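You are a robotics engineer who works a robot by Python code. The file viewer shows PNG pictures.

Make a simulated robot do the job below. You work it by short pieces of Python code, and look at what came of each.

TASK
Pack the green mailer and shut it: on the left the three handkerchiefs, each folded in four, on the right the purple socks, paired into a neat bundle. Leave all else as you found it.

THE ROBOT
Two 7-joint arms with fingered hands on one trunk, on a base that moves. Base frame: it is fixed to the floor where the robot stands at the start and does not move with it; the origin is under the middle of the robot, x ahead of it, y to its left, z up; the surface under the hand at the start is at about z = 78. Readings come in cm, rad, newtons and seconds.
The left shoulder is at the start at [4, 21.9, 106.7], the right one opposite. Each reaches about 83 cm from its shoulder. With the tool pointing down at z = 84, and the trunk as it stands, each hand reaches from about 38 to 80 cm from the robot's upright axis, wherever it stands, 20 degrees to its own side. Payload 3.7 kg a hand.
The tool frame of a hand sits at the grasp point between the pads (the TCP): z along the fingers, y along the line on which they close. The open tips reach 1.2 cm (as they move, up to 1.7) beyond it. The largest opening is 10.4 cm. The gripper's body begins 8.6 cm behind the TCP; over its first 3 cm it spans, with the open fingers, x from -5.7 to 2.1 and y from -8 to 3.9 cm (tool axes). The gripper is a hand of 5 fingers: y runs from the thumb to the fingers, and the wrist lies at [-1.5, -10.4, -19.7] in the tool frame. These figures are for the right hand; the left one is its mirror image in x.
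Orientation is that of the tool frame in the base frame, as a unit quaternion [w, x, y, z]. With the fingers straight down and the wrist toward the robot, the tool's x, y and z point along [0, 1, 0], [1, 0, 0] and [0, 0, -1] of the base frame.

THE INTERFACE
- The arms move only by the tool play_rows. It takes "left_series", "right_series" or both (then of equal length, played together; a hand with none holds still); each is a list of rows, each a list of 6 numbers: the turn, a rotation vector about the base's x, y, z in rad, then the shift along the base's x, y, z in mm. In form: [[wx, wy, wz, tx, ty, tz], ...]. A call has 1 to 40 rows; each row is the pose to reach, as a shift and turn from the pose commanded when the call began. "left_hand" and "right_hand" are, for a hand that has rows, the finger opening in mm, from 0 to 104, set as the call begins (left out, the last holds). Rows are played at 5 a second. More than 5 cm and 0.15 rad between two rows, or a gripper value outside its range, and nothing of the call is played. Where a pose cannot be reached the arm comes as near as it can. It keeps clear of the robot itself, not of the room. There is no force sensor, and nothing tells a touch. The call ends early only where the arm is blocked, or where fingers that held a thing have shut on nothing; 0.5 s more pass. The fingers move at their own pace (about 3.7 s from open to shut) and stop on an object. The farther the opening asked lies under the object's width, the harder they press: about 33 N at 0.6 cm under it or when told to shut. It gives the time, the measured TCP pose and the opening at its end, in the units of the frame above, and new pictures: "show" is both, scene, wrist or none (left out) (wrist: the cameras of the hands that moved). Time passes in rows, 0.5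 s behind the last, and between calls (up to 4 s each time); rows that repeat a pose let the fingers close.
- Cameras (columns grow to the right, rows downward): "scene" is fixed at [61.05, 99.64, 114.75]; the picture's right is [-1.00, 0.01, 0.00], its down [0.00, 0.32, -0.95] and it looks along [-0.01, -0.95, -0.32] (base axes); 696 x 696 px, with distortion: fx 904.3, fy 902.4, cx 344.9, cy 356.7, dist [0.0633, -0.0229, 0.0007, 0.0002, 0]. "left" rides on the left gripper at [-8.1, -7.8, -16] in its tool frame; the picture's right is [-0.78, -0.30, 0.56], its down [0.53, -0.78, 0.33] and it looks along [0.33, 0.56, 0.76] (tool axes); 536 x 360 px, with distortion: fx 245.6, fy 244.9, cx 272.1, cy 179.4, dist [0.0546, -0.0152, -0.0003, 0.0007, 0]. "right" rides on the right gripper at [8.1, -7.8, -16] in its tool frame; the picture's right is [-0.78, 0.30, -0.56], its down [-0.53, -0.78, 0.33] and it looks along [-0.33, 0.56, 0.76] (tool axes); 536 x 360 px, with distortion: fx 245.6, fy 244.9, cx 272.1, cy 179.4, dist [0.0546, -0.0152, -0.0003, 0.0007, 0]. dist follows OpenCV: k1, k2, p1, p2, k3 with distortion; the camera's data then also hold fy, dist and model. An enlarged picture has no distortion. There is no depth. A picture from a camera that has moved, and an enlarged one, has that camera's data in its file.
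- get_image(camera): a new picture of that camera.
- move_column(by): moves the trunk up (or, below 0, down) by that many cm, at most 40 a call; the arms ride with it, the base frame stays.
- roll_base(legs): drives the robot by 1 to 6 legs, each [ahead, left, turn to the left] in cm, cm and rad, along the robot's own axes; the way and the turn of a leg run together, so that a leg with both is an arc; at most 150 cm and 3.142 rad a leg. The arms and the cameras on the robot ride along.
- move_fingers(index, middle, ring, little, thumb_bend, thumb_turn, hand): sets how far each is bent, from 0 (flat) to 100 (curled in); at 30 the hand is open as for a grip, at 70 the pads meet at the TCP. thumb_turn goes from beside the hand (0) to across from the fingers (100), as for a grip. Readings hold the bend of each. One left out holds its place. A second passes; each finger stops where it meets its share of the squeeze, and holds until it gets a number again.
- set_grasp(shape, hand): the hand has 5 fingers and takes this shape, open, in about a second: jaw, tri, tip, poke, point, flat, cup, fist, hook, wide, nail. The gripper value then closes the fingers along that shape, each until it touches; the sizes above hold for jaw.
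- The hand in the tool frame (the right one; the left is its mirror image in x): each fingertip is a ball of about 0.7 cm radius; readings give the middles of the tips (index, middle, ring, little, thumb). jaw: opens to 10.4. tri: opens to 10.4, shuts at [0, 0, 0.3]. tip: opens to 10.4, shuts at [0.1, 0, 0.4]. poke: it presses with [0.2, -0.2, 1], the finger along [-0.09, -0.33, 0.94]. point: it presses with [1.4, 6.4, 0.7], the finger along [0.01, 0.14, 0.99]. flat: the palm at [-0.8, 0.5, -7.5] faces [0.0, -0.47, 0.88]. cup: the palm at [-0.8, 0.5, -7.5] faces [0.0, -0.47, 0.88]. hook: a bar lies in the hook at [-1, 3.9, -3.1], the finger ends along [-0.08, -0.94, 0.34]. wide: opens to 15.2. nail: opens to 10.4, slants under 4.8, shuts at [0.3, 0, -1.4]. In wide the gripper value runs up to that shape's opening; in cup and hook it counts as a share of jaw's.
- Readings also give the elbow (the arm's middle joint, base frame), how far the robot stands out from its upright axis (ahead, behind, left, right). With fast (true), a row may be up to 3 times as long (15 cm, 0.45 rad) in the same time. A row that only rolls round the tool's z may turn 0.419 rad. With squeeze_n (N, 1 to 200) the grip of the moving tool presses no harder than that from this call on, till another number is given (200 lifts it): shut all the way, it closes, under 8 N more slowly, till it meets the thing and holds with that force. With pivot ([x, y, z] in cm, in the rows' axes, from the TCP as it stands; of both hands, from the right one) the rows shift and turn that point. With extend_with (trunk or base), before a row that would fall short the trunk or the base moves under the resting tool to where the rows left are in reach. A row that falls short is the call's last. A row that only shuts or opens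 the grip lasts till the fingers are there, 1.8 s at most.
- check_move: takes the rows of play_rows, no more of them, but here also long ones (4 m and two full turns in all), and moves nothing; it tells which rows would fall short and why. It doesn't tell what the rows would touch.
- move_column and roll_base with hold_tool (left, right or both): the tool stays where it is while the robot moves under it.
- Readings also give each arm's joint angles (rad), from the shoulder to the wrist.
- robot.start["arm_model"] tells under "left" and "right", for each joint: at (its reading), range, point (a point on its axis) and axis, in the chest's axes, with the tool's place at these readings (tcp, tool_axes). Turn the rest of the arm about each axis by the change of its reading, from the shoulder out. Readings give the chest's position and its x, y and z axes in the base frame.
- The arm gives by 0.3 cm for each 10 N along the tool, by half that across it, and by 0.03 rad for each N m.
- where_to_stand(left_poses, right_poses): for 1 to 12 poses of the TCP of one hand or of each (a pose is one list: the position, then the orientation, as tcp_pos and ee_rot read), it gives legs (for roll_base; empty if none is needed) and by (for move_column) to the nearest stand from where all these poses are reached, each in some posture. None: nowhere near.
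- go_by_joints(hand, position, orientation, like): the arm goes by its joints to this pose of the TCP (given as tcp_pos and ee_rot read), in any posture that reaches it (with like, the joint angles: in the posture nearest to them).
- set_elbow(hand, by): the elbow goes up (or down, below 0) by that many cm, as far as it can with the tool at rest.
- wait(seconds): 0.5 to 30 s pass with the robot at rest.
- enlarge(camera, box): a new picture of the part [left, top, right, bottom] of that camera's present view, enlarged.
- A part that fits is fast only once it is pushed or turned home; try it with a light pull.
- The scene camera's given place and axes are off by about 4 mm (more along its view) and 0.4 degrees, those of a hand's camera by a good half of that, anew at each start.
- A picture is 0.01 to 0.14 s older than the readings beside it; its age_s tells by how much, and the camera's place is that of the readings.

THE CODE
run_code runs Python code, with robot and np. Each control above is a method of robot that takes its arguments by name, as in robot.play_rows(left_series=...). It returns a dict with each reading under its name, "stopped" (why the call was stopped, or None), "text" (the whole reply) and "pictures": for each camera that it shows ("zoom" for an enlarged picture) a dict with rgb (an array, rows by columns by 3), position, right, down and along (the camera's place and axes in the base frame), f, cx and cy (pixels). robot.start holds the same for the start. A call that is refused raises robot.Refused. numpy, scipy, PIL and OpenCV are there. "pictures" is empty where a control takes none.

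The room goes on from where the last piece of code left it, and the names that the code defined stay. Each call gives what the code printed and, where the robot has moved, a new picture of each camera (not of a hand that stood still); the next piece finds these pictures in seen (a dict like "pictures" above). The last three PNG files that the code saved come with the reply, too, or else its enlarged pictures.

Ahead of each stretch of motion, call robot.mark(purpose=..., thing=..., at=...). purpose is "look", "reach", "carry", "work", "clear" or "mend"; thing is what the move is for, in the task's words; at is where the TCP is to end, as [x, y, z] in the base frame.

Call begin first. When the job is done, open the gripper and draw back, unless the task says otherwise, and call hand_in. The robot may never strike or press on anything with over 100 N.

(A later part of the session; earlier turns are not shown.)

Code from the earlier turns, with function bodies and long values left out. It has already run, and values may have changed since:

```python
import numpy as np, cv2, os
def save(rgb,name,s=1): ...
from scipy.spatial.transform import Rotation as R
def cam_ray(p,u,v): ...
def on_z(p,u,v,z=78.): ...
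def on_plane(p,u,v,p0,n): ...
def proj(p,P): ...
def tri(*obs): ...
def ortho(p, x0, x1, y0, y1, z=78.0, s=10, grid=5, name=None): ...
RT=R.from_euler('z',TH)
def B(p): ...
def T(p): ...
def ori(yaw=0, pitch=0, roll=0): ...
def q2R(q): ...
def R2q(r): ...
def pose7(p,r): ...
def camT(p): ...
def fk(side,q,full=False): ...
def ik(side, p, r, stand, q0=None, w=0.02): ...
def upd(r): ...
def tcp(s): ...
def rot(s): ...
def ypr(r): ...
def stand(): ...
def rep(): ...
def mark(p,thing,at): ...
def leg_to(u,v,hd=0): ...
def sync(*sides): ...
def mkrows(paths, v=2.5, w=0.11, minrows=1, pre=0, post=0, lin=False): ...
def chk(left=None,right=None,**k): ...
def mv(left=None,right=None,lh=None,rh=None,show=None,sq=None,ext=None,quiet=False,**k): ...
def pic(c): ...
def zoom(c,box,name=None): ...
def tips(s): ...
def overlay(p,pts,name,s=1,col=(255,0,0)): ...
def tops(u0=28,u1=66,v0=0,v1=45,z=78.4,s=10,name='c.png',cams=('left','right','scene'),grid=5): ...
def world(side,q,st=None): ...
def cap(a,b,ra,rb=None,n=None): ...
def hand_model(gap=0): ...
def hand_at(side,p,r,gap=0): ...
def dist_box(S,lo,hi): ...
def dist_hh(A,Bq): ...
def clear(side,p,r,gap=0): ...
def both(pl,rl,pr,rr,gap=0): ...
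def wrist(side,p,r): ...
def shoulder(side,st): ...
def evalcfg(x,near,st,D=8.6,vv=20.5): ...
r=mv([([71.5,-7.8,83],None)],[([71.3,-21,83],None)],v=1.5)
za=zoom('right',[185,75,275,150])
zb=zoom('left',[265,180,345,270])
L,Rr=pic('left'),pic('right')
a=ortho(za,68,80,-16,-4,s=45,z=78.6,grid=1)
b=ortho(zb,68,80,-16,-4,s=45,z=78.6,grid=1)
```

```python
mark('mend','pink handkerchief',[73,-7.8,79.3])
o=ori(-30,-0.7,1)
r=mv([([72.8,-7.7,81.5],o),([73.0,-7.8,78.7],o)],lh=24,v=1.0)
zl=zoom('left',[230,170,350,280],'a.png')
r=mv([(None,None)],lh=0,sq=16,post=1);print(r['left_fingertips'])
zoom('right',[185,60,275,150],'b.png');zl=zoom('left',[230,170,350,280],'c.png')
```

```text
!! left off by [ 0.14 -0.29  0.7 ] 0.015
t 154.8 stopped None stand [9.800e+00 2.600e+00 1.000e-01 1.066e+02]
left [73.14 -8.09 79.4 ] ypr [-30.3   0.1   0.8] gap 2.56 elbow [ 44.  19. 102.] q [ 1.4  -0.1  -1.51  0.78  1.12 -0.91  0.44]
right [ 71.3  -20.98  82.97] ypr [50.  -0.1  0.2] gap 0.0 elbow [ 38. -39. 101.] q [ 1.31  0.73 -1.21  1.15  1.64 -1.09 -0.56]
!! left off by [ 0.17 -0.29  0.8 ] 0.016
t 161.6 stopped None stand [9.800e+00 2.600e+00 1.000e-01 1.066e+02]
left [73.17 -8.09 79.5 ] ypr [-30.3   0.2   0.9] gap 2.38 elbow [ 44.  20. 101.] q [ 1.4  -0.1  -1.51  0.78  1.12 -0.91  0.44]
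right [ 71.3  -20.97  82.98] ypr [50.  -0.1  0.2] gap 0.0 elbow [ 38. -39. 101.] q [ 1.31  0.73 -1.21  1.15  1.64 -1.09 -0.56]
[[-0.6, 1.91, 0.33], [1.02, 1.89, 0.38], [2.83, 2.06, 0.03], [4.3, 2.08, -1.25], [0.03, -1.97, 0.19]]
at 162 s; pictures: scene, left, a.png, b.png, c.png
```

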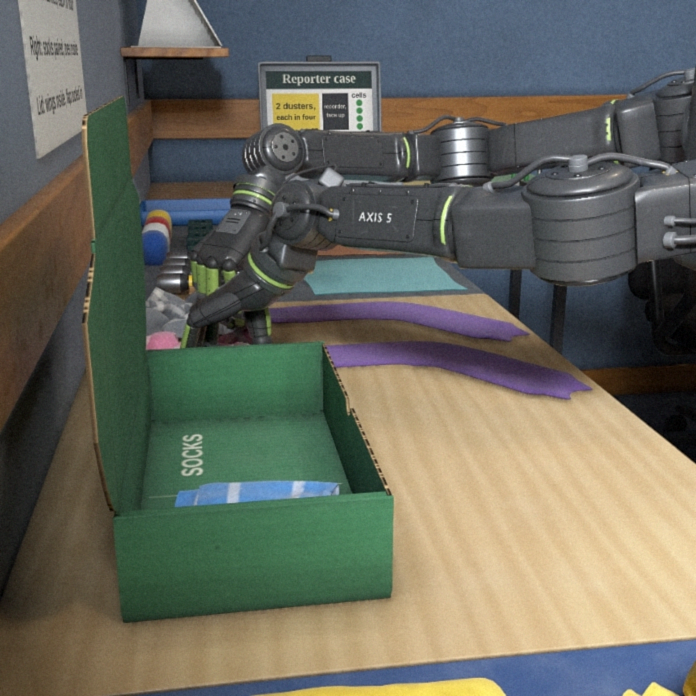

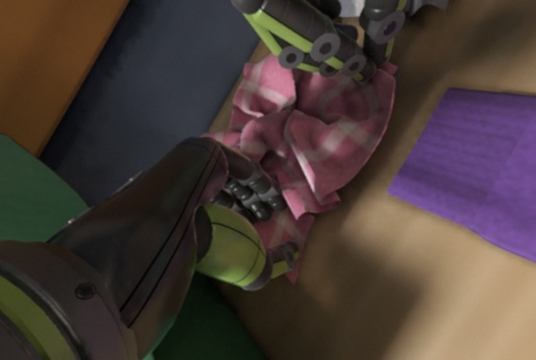

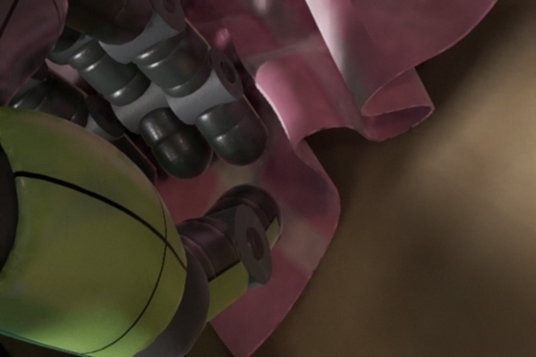

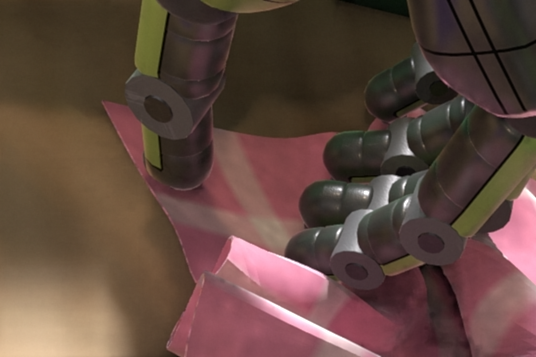

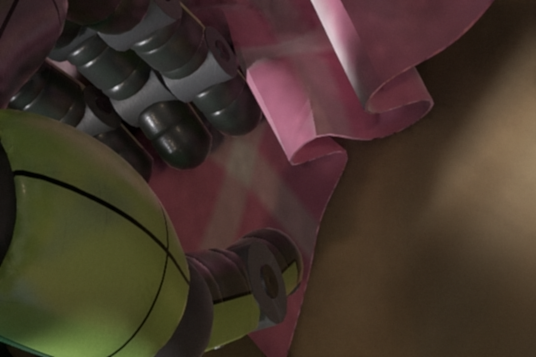

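```python
r=mv([([72.6,-7.6,80.6],None)],lh=23,v=0.6)
print(r['left_fingertips'])
za=zoom('right',[185,65,275,150]); zb=zoom('left',[255,190,345,300])
a=ortho(za,67,79,-15,-3,s=45,z=78.4,grid=1);b=ortho(zb,67,79,-15,-3,s=45,z=78.4,grid=1);save(np.hstack([a,b]),'c.png')
```

```text
t 162.9 stopped None stand [9.800e+00 2.600e+00 1.000e-01 1.067e+02]
left [72.63 -7.68 80.58] ypr [-30.3  -0.7   1. ] gap 2.26 elbow [ 45.  20. 102.] q [ 1.43 -0.07 -1.53  0.84  1.14 -0.94  0.48]
right [ 71.34 -21.    82.95] ypr [50.  -0.1  0.2] gap 0.0 elbow [ 38. -39. 101.] q [ 1.31  0.73 -1.21  1.16  1.64 -1.09 -0.56]
[[-0.59, 1.8, 0.41], [1.02, 1.89, 0.38], [2.83, 2.06, 0.03], [4.3, 2.08, -1.25], [0.07, -1.88, 0.36]]
at 164 s; pictures: scene, left, c.png
```

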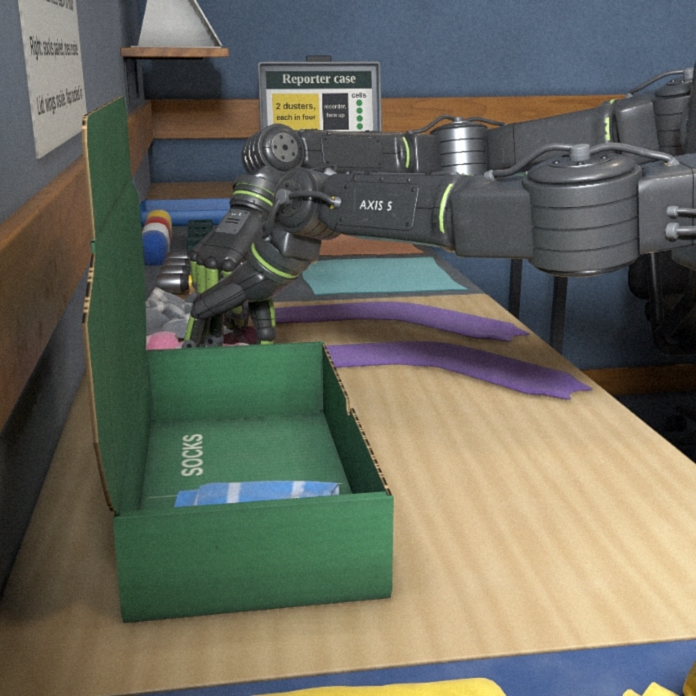

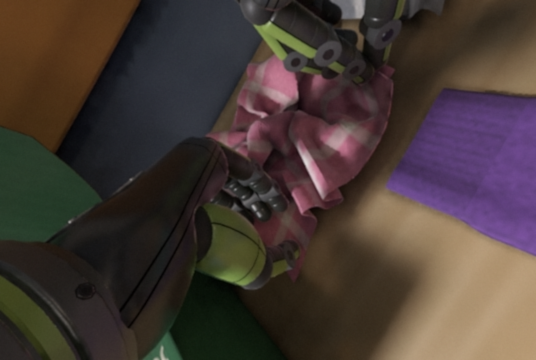

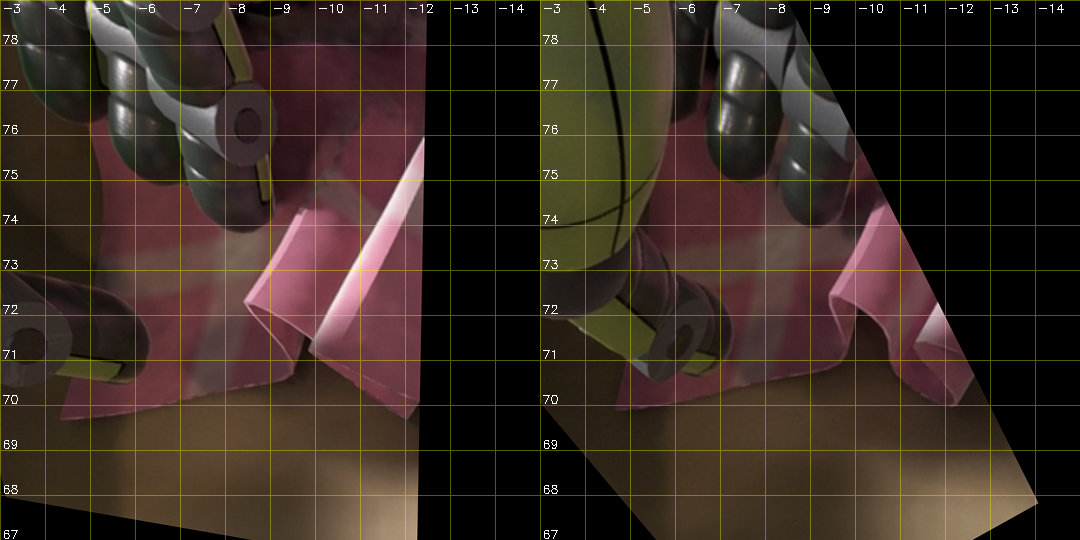

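```python
o=ori(-35,-0.6,0.5)
print(clear('left',[72.2,-6.5,79.3],o,2.3))
r=mv([([72.2,-6.5,80.2],o),([72.15,-6.45,78.87],o)],v=1.0)
r=mv([(None,None)],lh=0,sq=22,post=1);print(r['left_fingertips'])
zoom('right',[175,55,275,150],'b.png');zl=zoom('left',[230,170,350,280],'c.png')
```

```text
{'front': 4.8, 'back': 5.2, 'lid': 4.1, 'left': 31.5, 'right': 2.3}
!! left off by [ 0.05 -0.2   0.6 ] 0.013
t 166.5 stopped None stand [9.800e+00 2.600e+00 1.000e-01 1.067e+02]
left [72.2  -6.65 79.47] ypr [-35.1   0.1   0.4] gap 2.3 elbow [ 45.  22. 101.] q [ 1.4  -0.01 -1.51  0.89  1.17 -0.9   0.37]
right [ 71.3  -20.95  82.98] ypr [50.  -0.1  0.2] gap 0.0 elbow [ 38. -39. 101.] q [ 1.31  0.73 -1.21  1.15  1.64 -1.09 -0.56]
t 168.5 stopped None stand [9.800e+00 2.600e+00 1.000e-01 1.067e+02]
left [72.05 -6.62 79.43] ypr [-35.2  -0.5   0.3] gap 0.0 elbow [ 45.  22. 101.] q [ 1.4  -0.01 -1.51  0.89  1.18 -0.91  0.36]
right [ 71.28 -20.94  82.99] ypr [50.  -0.1  0.2] gap 0.0 elbow [ 38. -39. 101.] q [ 1.31  0.72 -1.21  1.15  1.64 -1.09 -0.56]
[[-0.67, 0.13, 0.38], [1.06, -0.18, 0.17], [2.76, -0.01, 0.11], [4.35, 0.16, -1.22], [0.12, -0.29, 0.2]]
at 169 s; pictures: scene, left, b.png, c.png
```

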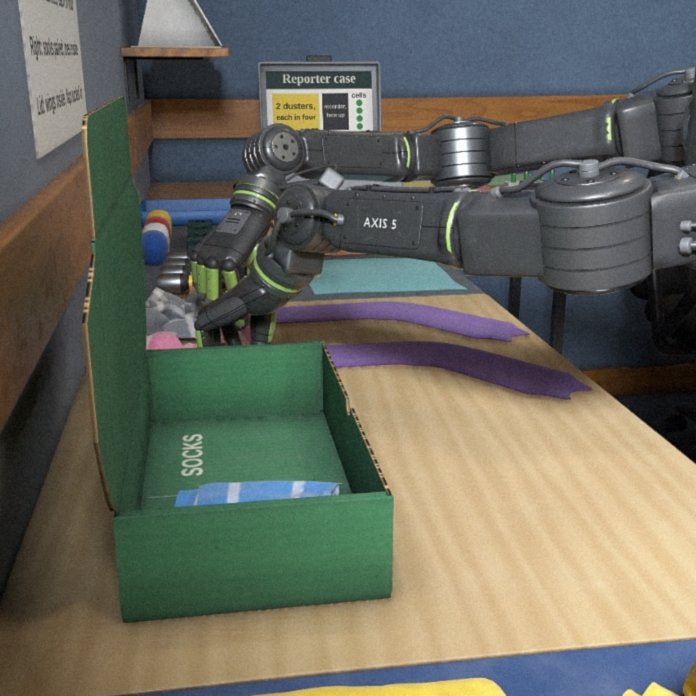

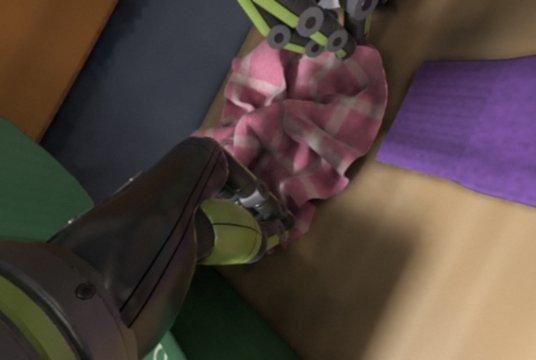

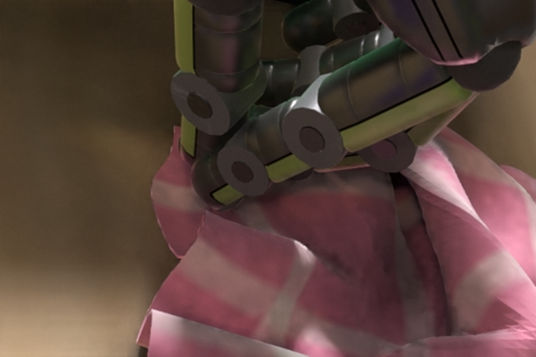

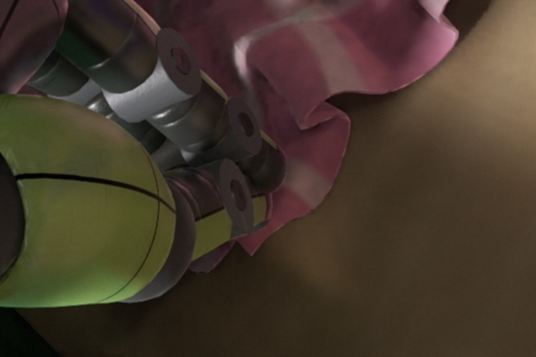

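```python
mark('carry','pink handkerchief',[69,-6,89])
r=mv([([71.5,-6.6,83],ori(-38)),([69,-6,89],ori(-42,3))],[([70.8,-21.5,84.5],None),([69,-24,89],ori(45,3))],v=2.0,sq=14)
print(r['left_fingertips'],r['right_fingertips'])
zoom('scene',[120,150,400,400],'a.png');
```

```text
t 170.4 stopped None stand [9.800e+00 2.600e+00 1.000e-01 1.067e+02]
left [69.01 -6.03 88.99] ypr [-42.1   2.8   0.2] gap 0.0 elbow [ 45.  27. 106.] q [ 1.53  0.14 -1.44  1.2   1.25 -1.01  0.37]
right [ 69.05 -24.    88.99] ypr [45.1  3.   0.1] gap 0.0 elbow [ 35. -43. 103.] q [ 1.35  0.89 -1.16  1.34  1.64 -1.12 -0.41]
[[-0.68, 0.3, 0.36], [1.27, 0.24, 0.43], [2.72, 0.3, 0.06], [4.32, 0.66, -1.21], [0.19, -0.25, 0.17]] [[0.71, 0.26, 0.42], [-1.15, 0.44, 0.41], [-2.69, 0.5, 0.09], [-4.27, 0.62, -1.21], [-0.18, -0.23, 0.02]]
at 171 s; pictures: scene, right, left, a.png
```

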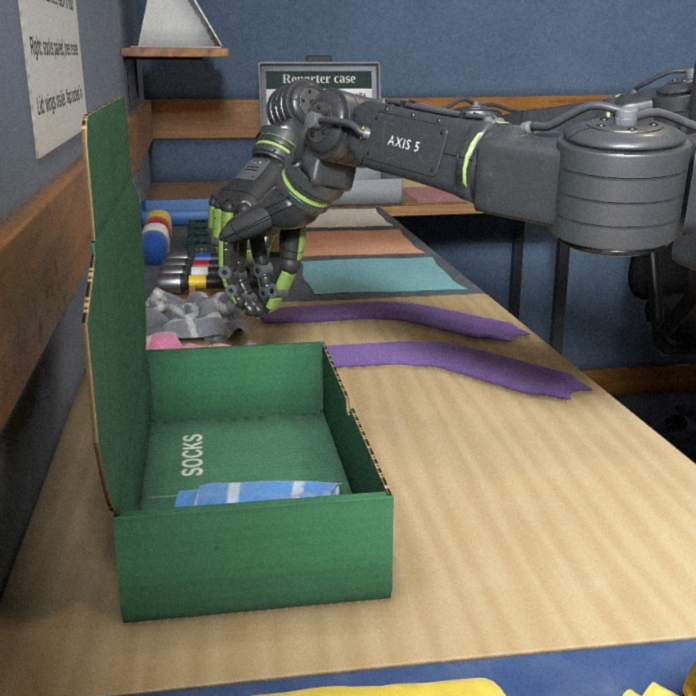

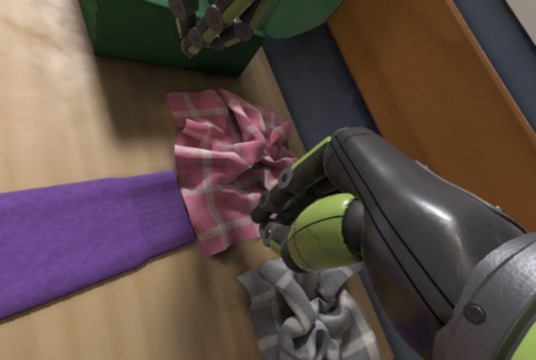

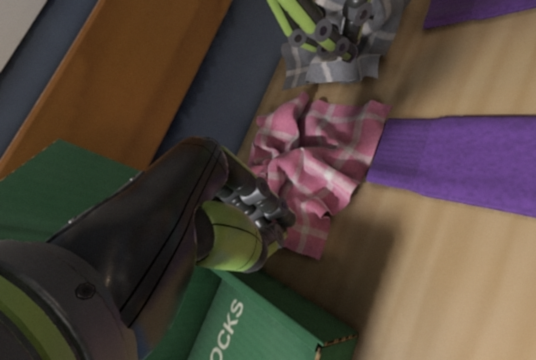

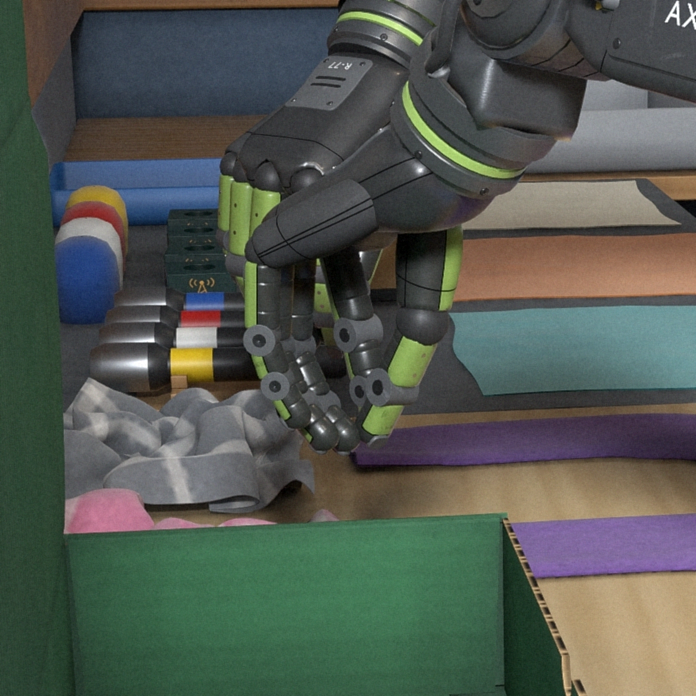

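```python
za=zoom('right',[150,75,320,275]); zb=zoom('left',[235,80,405,280]); save(np.hstack([za['rgb'],zb['rgb']]),'a.png',1.4)
L,Rr=pic('left'),pic('right')
print('LN',tri((L,321,260.5),(Rr,166,94)),'RN',tri((L,390,104),(Rr,203,257)))
a=ortho(za,63,83,-28,-2,s=24,z=78.4,grid=2);b=ortho(zb,63,83,-28,-2,s=24,z=78.4,grid=2);save(np.hstack([a,b]),'c.png')
```

```text
LN (array([69.27, -4.54, 78.91]), [0.02, 0.02]) RN (array([ 68.21, -24.36,  78.21]), [0.38, 0.38])
at 171 s; pictures: a.png, c.png
```

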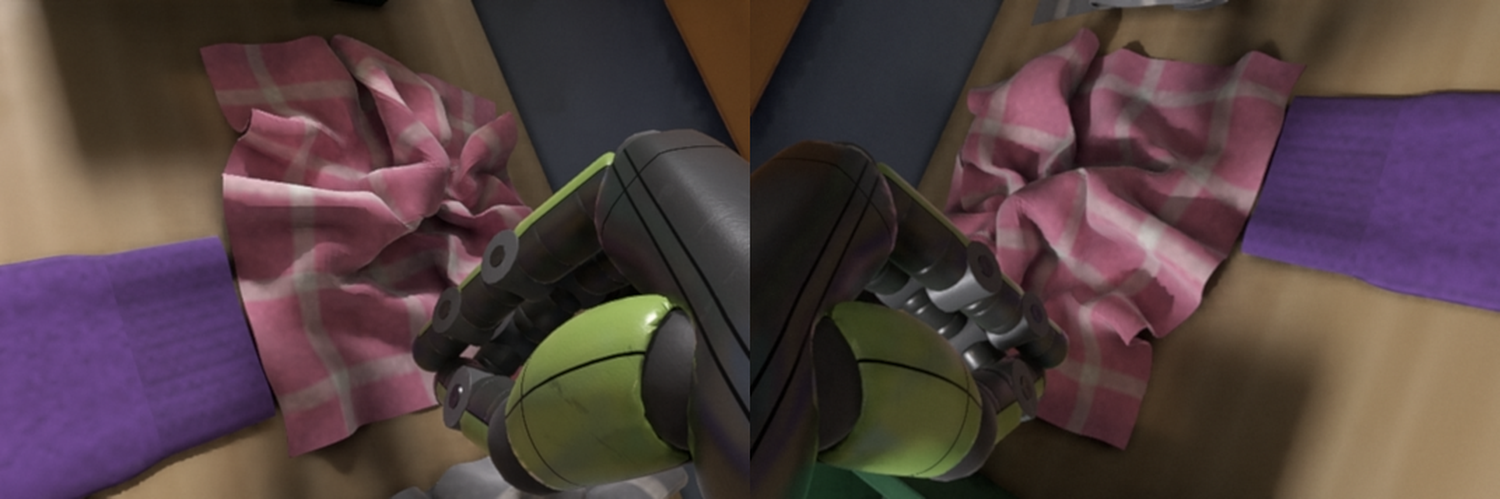

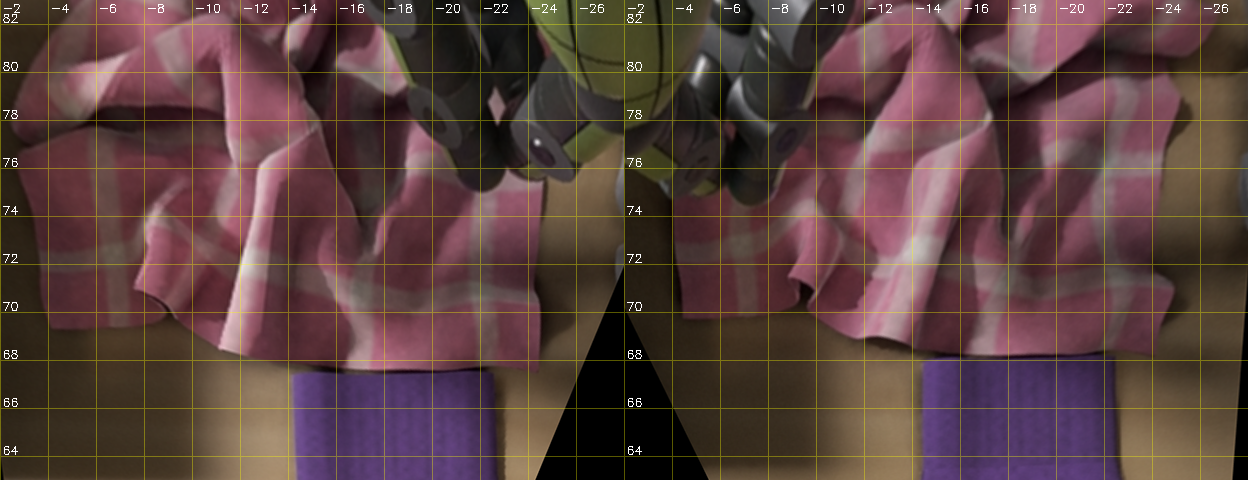

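```python
mark('mend','pink handkerchief',[72.2,-6.3,79.3])
ol,orr=ori(-28,-0.6,0.5),ori(45,-0.2,0)
r=mv([([72.2,-6.2,81],ol)],[([70.0,-22.1,81],orr)],lh=32,rh=32,v=1.4,sq=20)
print(r['left_fingertips'],r['right_fingertips'])
r=mv([([72.15,-6.2,78.87],ol)],[([70.0,-22.1,78.82],orr)],v=1.2)
zl=zoom('left',[230,170,350,290]);zr=zoom('right',[190,170,310,290]); save(np.hstack([zl['rgb'],zr['rgb']]),'a.png')
r=mv([(None,None)],[(None,None)],lh=0,rh=0,post=1)
print(r['left_fingertips'],r['right_fingertips'])
zl=zoom('left',[230,170,350,290]);zr=zoom('right',[190,170,310,290]); save(np.hstack([zl['rgb'],zr['rgb']]),'b.png')
```

```text
t 174.0 stopped None stand [9.800e+00 2.600e+00 1.000e-01 1.066e+02]
left [72.23 -6.25 81.08] ypr [-28.1  -0.6   0.4] gap 3.08 elbow [ 45.  22. 103.] q [ 1.45 -0.   -1.55  0.94  1.13 -0.96  0.56]
right [ 70.07 -22.02  80.93] ypr [45.2  0.1  0.1] gap 3.2 elbow [ 36. -41. 100.] q [ 1.26  0.8  -1.24  1.27  1.59 -1.01 -0.43]
[[-0.63, 2.32, 0.58], [1.14, 2.28, 0.34], [2.79, 2.39, 0.11], [4.24, 2.7, -1.32], [0.04, -2.4, 0.28]] [[0.53, 2.31, 0.36], [-1.11, 2.29, 0.39], [-2.78, 2.46, 0.01], [-4.22, 2.69, -1.2], [0.01, -2.35, 0.29]]
!! left off by [ 0.04 -0.08  0.64] 0.013
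t 174.9 stopped None stand [9.800e+00 2.600e+00 1.000e-01 1.066e+02]
left [72.19 -6.28 79.51] ypr [-28.2   0.1   0.3] gap 3.14 elbow [ 45.  22. 102.] q [ 1.42 -0.01 -1.55  0.92  1.1  -0.92  0.57]
right [ 70.06 -22.03  79.38] ypr [45.1  0.4 -0.1] gap 3.26 elbow [ 36. -41.  99.] q [ 1.23  0.79 -1.23  1.24  1.58 -0.98 -0.46]
!! left off by [ 0.05 -0.13  0.59] 0.008
t 177.1 stopped None stand [9.800e+00 2.600e+00 1.000e-01 1.066e+02]
left [72.2  -6.33 79.46] ypr [-28.2  -0.2   0.5] gap 0.0 elbow [ 45.  22. 102.] q [ 1.42 -0.01 -1.55  0.92  1.1  -0.93  0.56]
right [ 70.14 -22.01  79.32] ypr [45.2  0.4 -0.2] gap 0.0 elbow [ 36. -40.  99.] q [ 1.23  0.79 -1.23  1.24  1.58 -0.97 -0.46]
[[-0.51, 0.3, 0.45], [1.08, 0.01, 0.43], [2.79, -0.03, 0.01], [4.24, 0.02, -1.2], [0.13, -0.21, 0.17]] [[0.45, 0.31, 0.36], [-0.96, 0.16, 0.27], [-2.76, 0.02, 0.14], [-4.3, 0.18, -1.16], [0.01, -0.82, 0.16]]
at 177 s; pictures: scene, right, left, a.png, b.png
```

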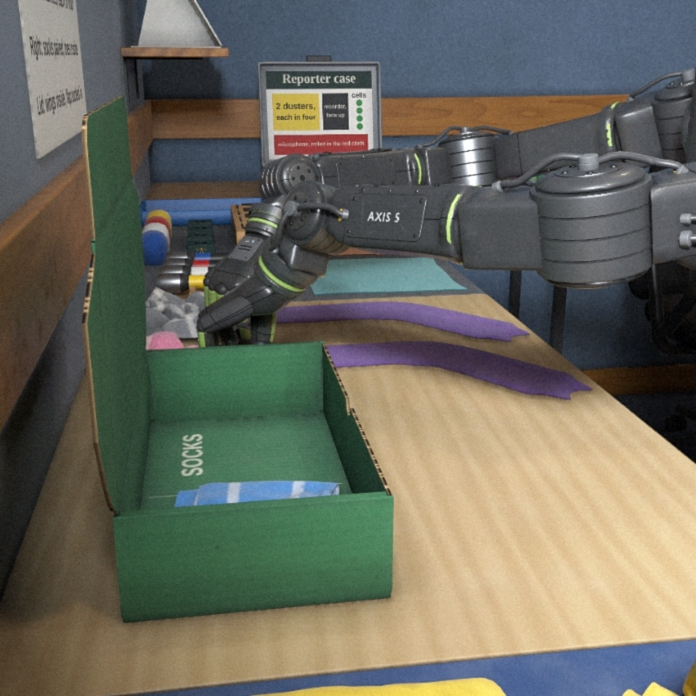

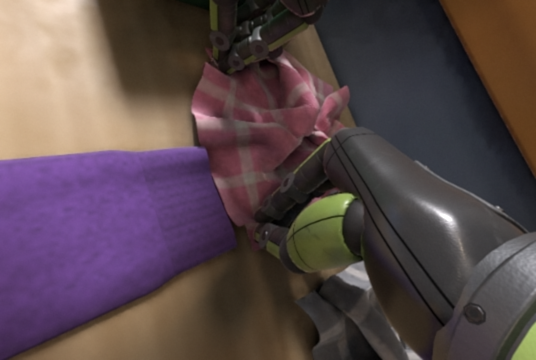

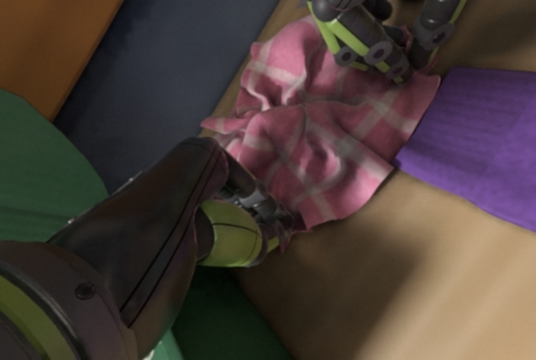

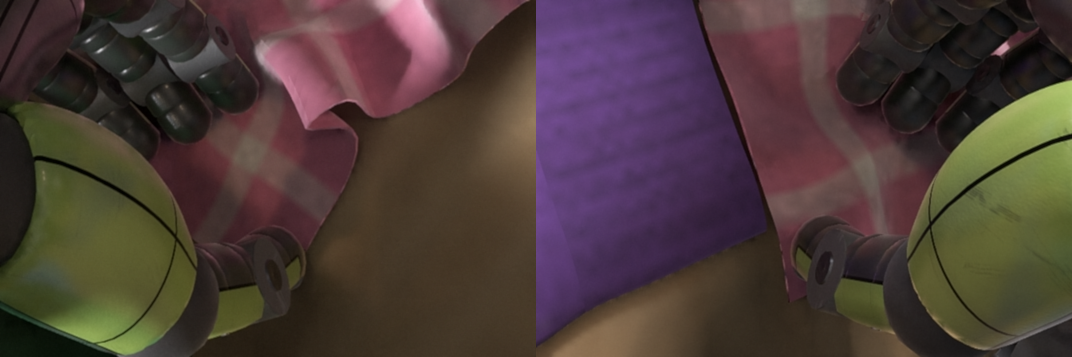

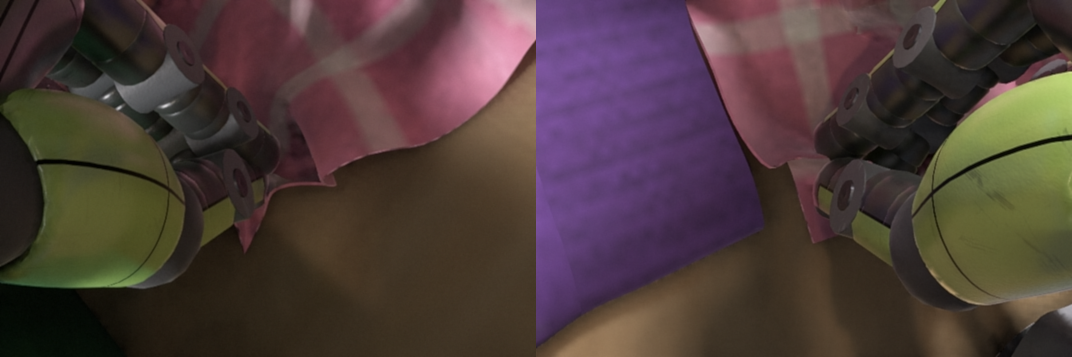

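```python
mark('carry','pink handkerchief',[71,-6,88])
r=mv([([72,-6.3,83],None),([71,-6,88],None)],[([70,-22,83],None),([70,-23,88],None)],v=1.6)
print(r['left_fingertips'],r['right_fingertips'])
zoom('scene',[120,200,340,400],'a.png');
```

```text
t 179.1 stopped None stand [9.800e+00 2.600e+00 1.000e-01 1.066e+02]
left [71.01 -6.   88.01] ypr [-28.1  -0.6   0.4] gap 0.0 elbow [ 45.  24. 106.] q [ 1.54  0.04 -1.47  1.06  1.15 -1.1   0.59]
right [ 70.03 -22.95  87.95] ypr [45.3  0.2  0.1] gap 0.0 elbow [ 36. -41. 103.] q [ 1.37  0.82 -1.18  1.28  1.61 -1.16 -0.4 ]
[[-0.51, 0.3, 0.45], [1.09, 0.11, 0.38], [2.79, -0.03, 0.01], [4.24, 0.02, -1.2], [0.21, -0.18, 0.17]] [[0.45, 0.31, 0.36], [-0.96, 0.16, 0.27], [-2.76, 0.02, 0.14], [-4.3, 0.18, -1.16], [0.01, -0.82, 0.16]]
at 180 s; pictures: scene, right, left, a.png
```

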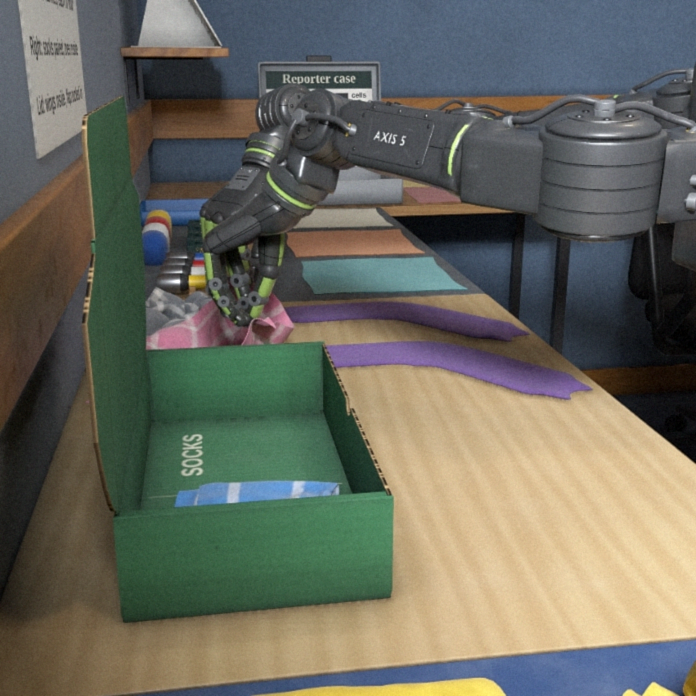

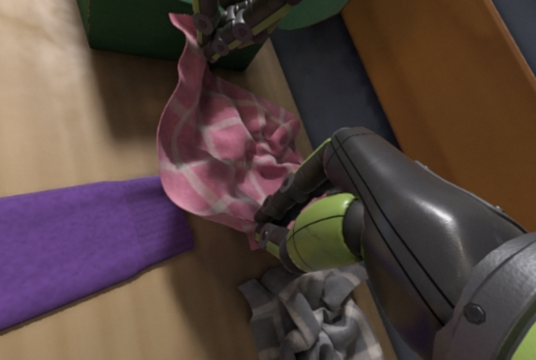

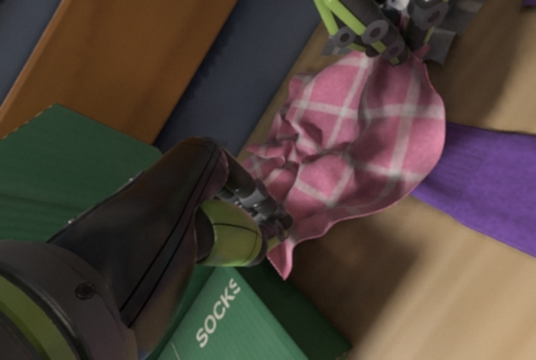

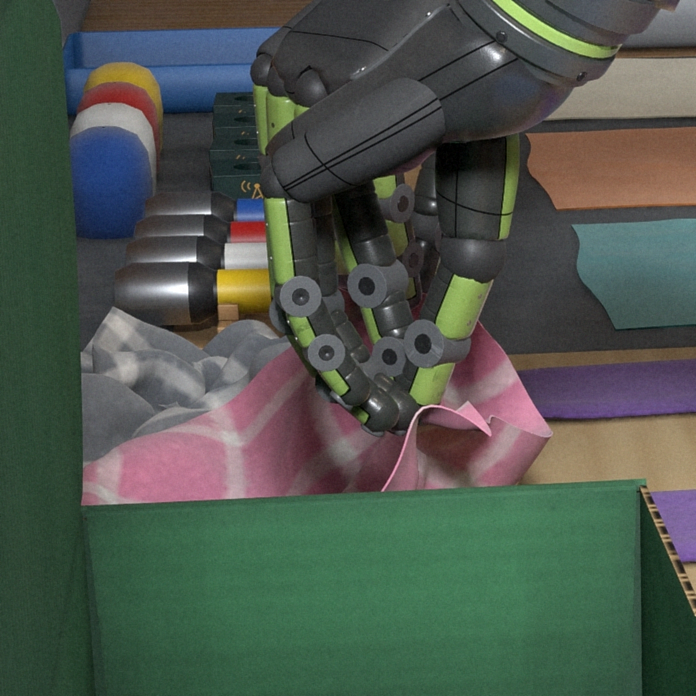

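```python
Lk=[([70.5,-4.5,98],ori(-35,6)),([69,-3.2,107],ori(-40,14)),([60,-2.5,108.5],ori(-42,15))];Rk=[([70.5,-24.3,98],ori(45,6)),([69,-24.7,107],ori(45,14)),([60,-24.5,108.5],ori(45,15))]
chk(Lk,Rk)
mark('carry','pink handkerchief',[60,-2.5,108.5])
r=mv(Lk,Rk,v=2.4,post=1)
zoom('scene',[230,80,530,400],'a.png');
```

```text
13 rows: every row is in reach
left fingertips at the last pose, as now bent (base frame): [[59.7, 5.7, 108.2], [60.5, 7.2, 108.2], [61.2, 8.7, 108.5], [61.9, 10.1, 109.7], [59.7, 6.6, 108.3]]
right fingertips at the last pose, as now bent (base frame): [[62.8, -14.7, 108.2], [64.0, -15.7, 108.1], [65.2, -17.0, 108.4], [66.3, -18.1, 109.7], [62.6, -15.9, 108.1]]
t 183.1 stopped None stand [9.800e+00 2.600e+00 1.000e-01 1.066e+02]
left [ 59.98  -2.49 108.55] ypr [-41.8  14.8   0. ] gap 0.0 elbow [ 42.  35. 114.] q [ 1.79  0.4  -1.25  1.69  1.31 -1.2   0.65]
right [ 60.07 -24.42 108.43] ypr [44.8 15.   0.3] gap 0.0 elbow [ 29. -47. 108.] q [ 1.59  1.12 -0.98  1.65  1.82 -1.29 -0.19]
at 184 s; pictures: scene, right, left, a.png
```

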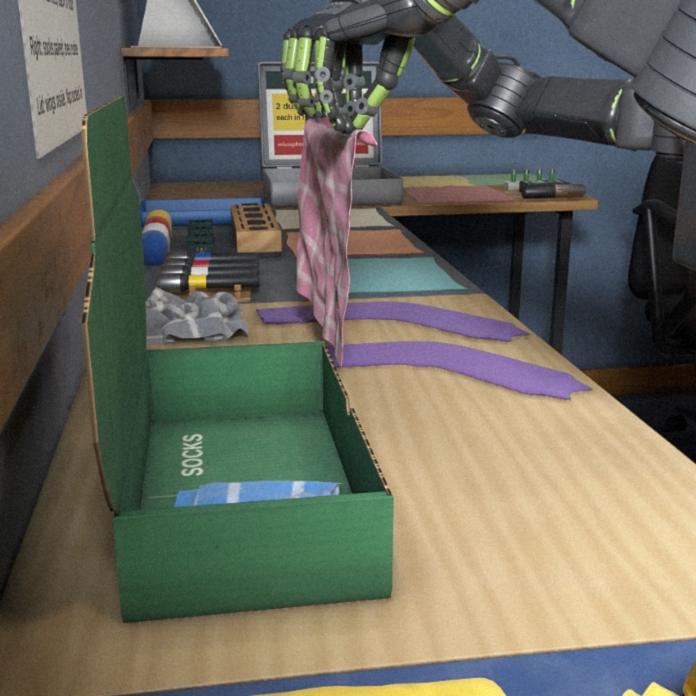

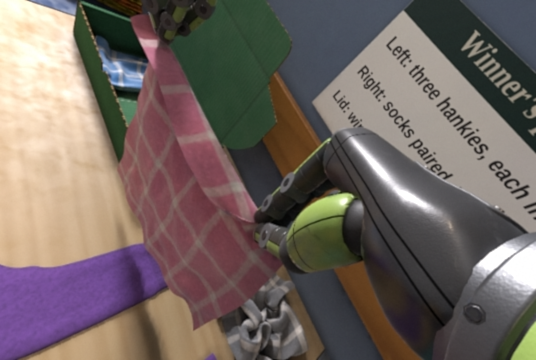

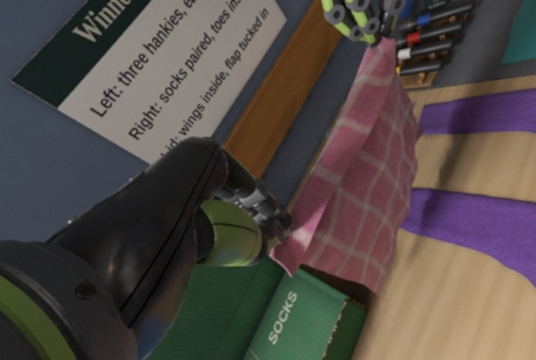

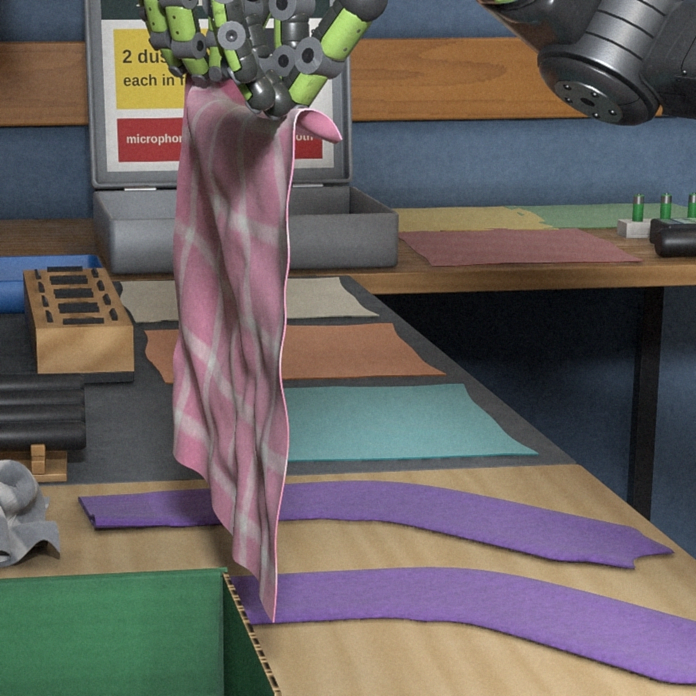

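```python
sc,L,Rr=[camT(seen[k]) for k in('scene','left','right')]
print('LB',tri((sc,342,368),(L,378,293)),'RB',tri((sc,298,289),(Rr,195,330)))
print('LT',tri((sc,377,145),(L,291,277)),tri((L,291,277),(Rr,131,17)),'RT',tri((L,392,39),(Rr,281,268)))
def tilt(r,deg): # about table v axis; + = tips toward far
    return RT*R.from_euler('y',-deg,degrees=True)*RT.inv()*r
for u0 in(9.6,3):
  for s,p,r in(('left',[39,35.6,105],ori(-45,15)),('left',[55,35.6,90],ori(-45,5)),('left',[44,35.6,80],tilt(ori(-45,0),-10)),('left',[44,35.6,80],tilt(ori(-55,0),-20)),('left',[46,24.8,79.4],ori(-90))):
    q,e,el=ik(s,p,r,(u0,24.7,0,106.7),q0=[1.1,.8,-.9,2.1,1.2,-1.3,0]); print(u0,p,q.round(2),round(e,2),el.round(0))
```

```text
LB (array([61.25, -2.87, 82.25]), [0.73, 0.73]) RB (array([ 62.8 , -29.87,  84.3 ]), [0.45, 0.45])
LT (array([ 57.85,   0.24, 106.26]), [0.35, 0.35]) (array([ 57.58,   0.12, 107.04]), [0.07, 0.07]) RT (array([ 61.89, -27.73, 105.34]), [0.43, 0.43])
9.6 [39, 35.6, 105] [ 2.56  1.16 -1.86  2.46  1.87 -0.92  0.61] 1.77 [ 22.  75. 119.]
9.6 [55, 35.6, 90] [ 1.05  0.81 -0.86  2.09  1.18 -1.31  0.31] 0.0 [34. 68. 97.]
9.6 [44, 35.6, 80] [ 0.83  0.89 -0.97  2.3   1.1  -1.32  0.48] 0.0 [30. 70. 93.]
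9.6 [44, 35.6, 80] [ 0.89  0.86 -0.98  2.11  1.41 -1.33  0.21] 0.0 [31. 69. 94.]
9.6 [46, 24.8, 79.4] [ 0.95  0.55 -1.09  1.99  1.33 -1.26 -0.33] 0.0 [37. 61. 91.]
3 [39, 35.6, 105] [ 1.35  0.92 -0.64  2.37  1.49 -1.45  0.61] 0.0 [ 27.  71. 104.]
3 [55, 35.6, 90] [ 1.11  0.7  -0.88  1.82  1.2  -1.28  0.14] 0.0 [30. 66. 97.]
3 [44, 35.6, 80] [ 0.91  0.8  -0.97  2.06  1.17 -1.31  0.32] 0.0 [26. 68. 93.]
3 [44, 35.6, 80] [ 0.95  0.74 -0.97  1.85  1.44 -1.38  0.06] 0.0 [28. 67. 94.]
3 [46, 24.8, 79.4] [ 0.99  0.46 -1.05  1.72  1.4  -1.29 -0.52] 0.0 [32. 59. 92.]
at 184 s; pictures: none, as the robot has not moved
```

```python
mark('carry','pink handkerchief',[43.5,35.7,107])
r=mv([([43.7,13.6,107],ori(-45,8))],[([43.7,-8.8,107],ori(45,8))],v=2.6,quiet=True)
r=upd(robot.roll_base(legs=[leg_to(9.5,24.7)])); sync(); rep()
robot.wait(seconds=0.5) if False else None
sc,L,Rr=[pic(k) for k in('scene','left','right')]
zoom('scene',[436,100,696,640],'a.png');
```

```text
t 190.7 stopped None stand [  8.9  25.    0.  106.7]
left [ 43.26  35.75 107.09] ypr [-44.9   8.1   0. ] gap 0.0 elbow [ 31.  72. 112.] q [ 1.8   0.98 -1.03  2.3   1.71 -1.37  0.65]
right [ 43.35  13.5  107.05] ypr [44.9  8.1 -0.1] gap 0.0 elbow [ 31. -23. 112.] q [ 1.79  0.99 -1.02  2.3   1.71 -1.38  0.65]
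at 191 s; pictures: scene, right, left, a.png
```

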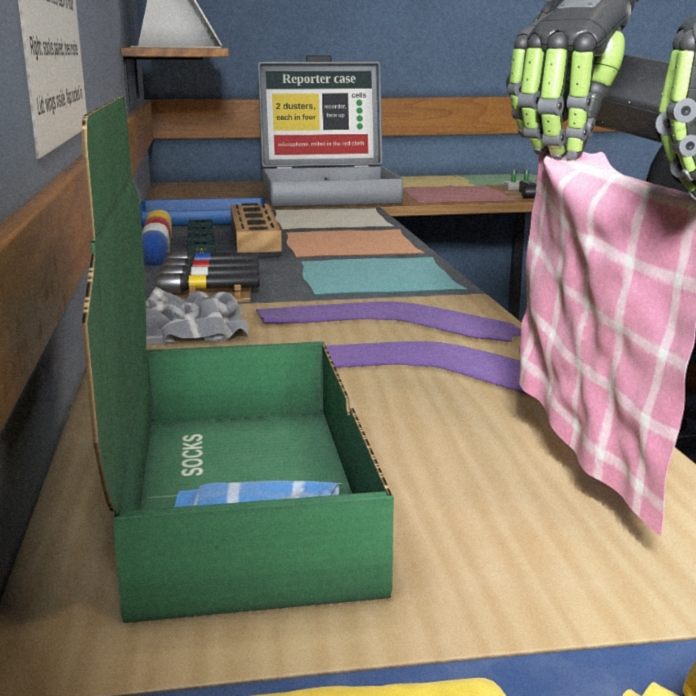

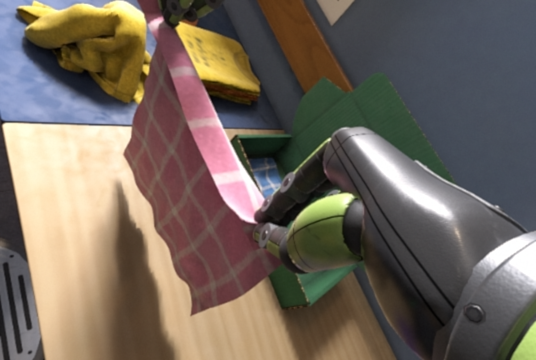

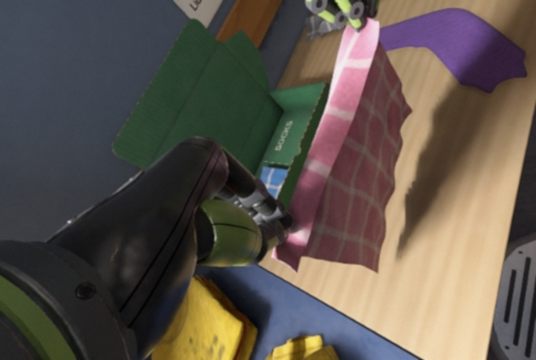

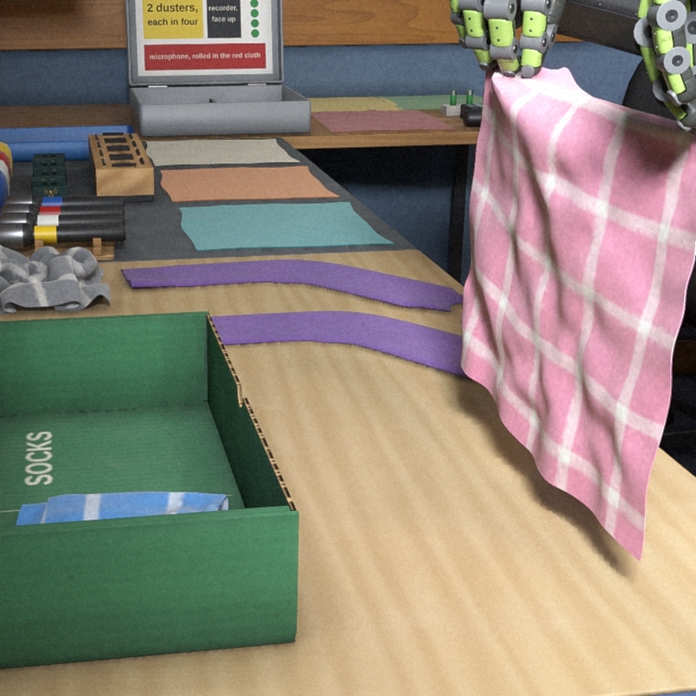

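```python
print('LB',tri((sc,661,535),(L,377,273)),tri((L,377,273),(Rr,124,153)),'RB',tri((sc,520,388),(Rr,191,316)),tri((L,411,110),(Rr,191,316)))
print('LT',tri((L,297,272),(Rr,138,3)),'RT',tri((L,378,20),(Rr,283,262)))
zoom('left',[260,0,440,290],'a.png');zoom('right',[110,0,310,330],'b.png');
```

```text
LB (array([43.4 , 34.86, 81.34]), [0.44, 0.44]) (array([43.18, 34.63, 82.17]), [0.3, 0.3]) RB (array([44.46,  7.66, 82.72]), [0.44, 0.44]) (array([44.71,  7.68, 84.67]), [0.51, 0.51])
LT (array([ 41.16,  38.08, 105.04]), [0.09, 0.09]) RT (array([ 44.7 ,  10.26, 104.39]), [0.77, 0.77])
at 191 s; pictures: a.png, b.png
```

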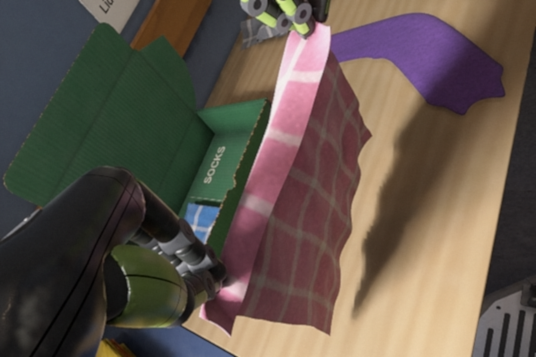

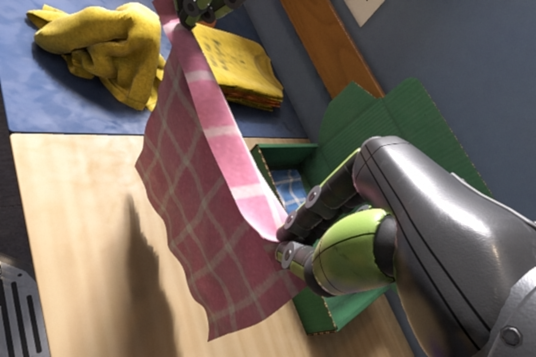

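```python
mark('work','pink handkerchief',[58.3,36.3,90.6])
a,b=ori(-45,8),ori(45,8)
Lk=[([42,36.4,104.6],a),([47.5,36.4,101.6],a),([58.3,36.4,90.8],ori(-48,5))]
Rk=[([41.5,14.1,102.6],b),([47,14.1,99.7],b),([58.0,14.1,89.0],ori(48,5))]
print(clear('right',Rk[-1][0],Rk[-1][1]))
r=mv(Lk,Rk,v=2.3)
z=zoom('scene',[380,300,696,640],'a.png'); tops(34,66);
```

```text
{'front': 3.3, 'back': 18.9, 'lid': 18.2, 'left': 18.7, 'right': 10.6}
t 195.1 stopped None stand [  8.9  25.    0.  106.5]
left [58.32 36.34 90.78] ypr [-48.    5.1   0. ] gap 0.0 elbow [ 34.  70. 104.] q [ 1.42  0.88 -1.28  1.92  1.4  -1.05  0.21]
right [58.04 13.93 89.  ] ypr [47.8  4.9 -0.2] gap 0.0 elbow [ 35. -20. 103.] q [ 1.38  0.87 -1.28  1.94  1.33 -1.03  0.26]
at 195 s; pictures: scene, right, left, a.png, c.png
```

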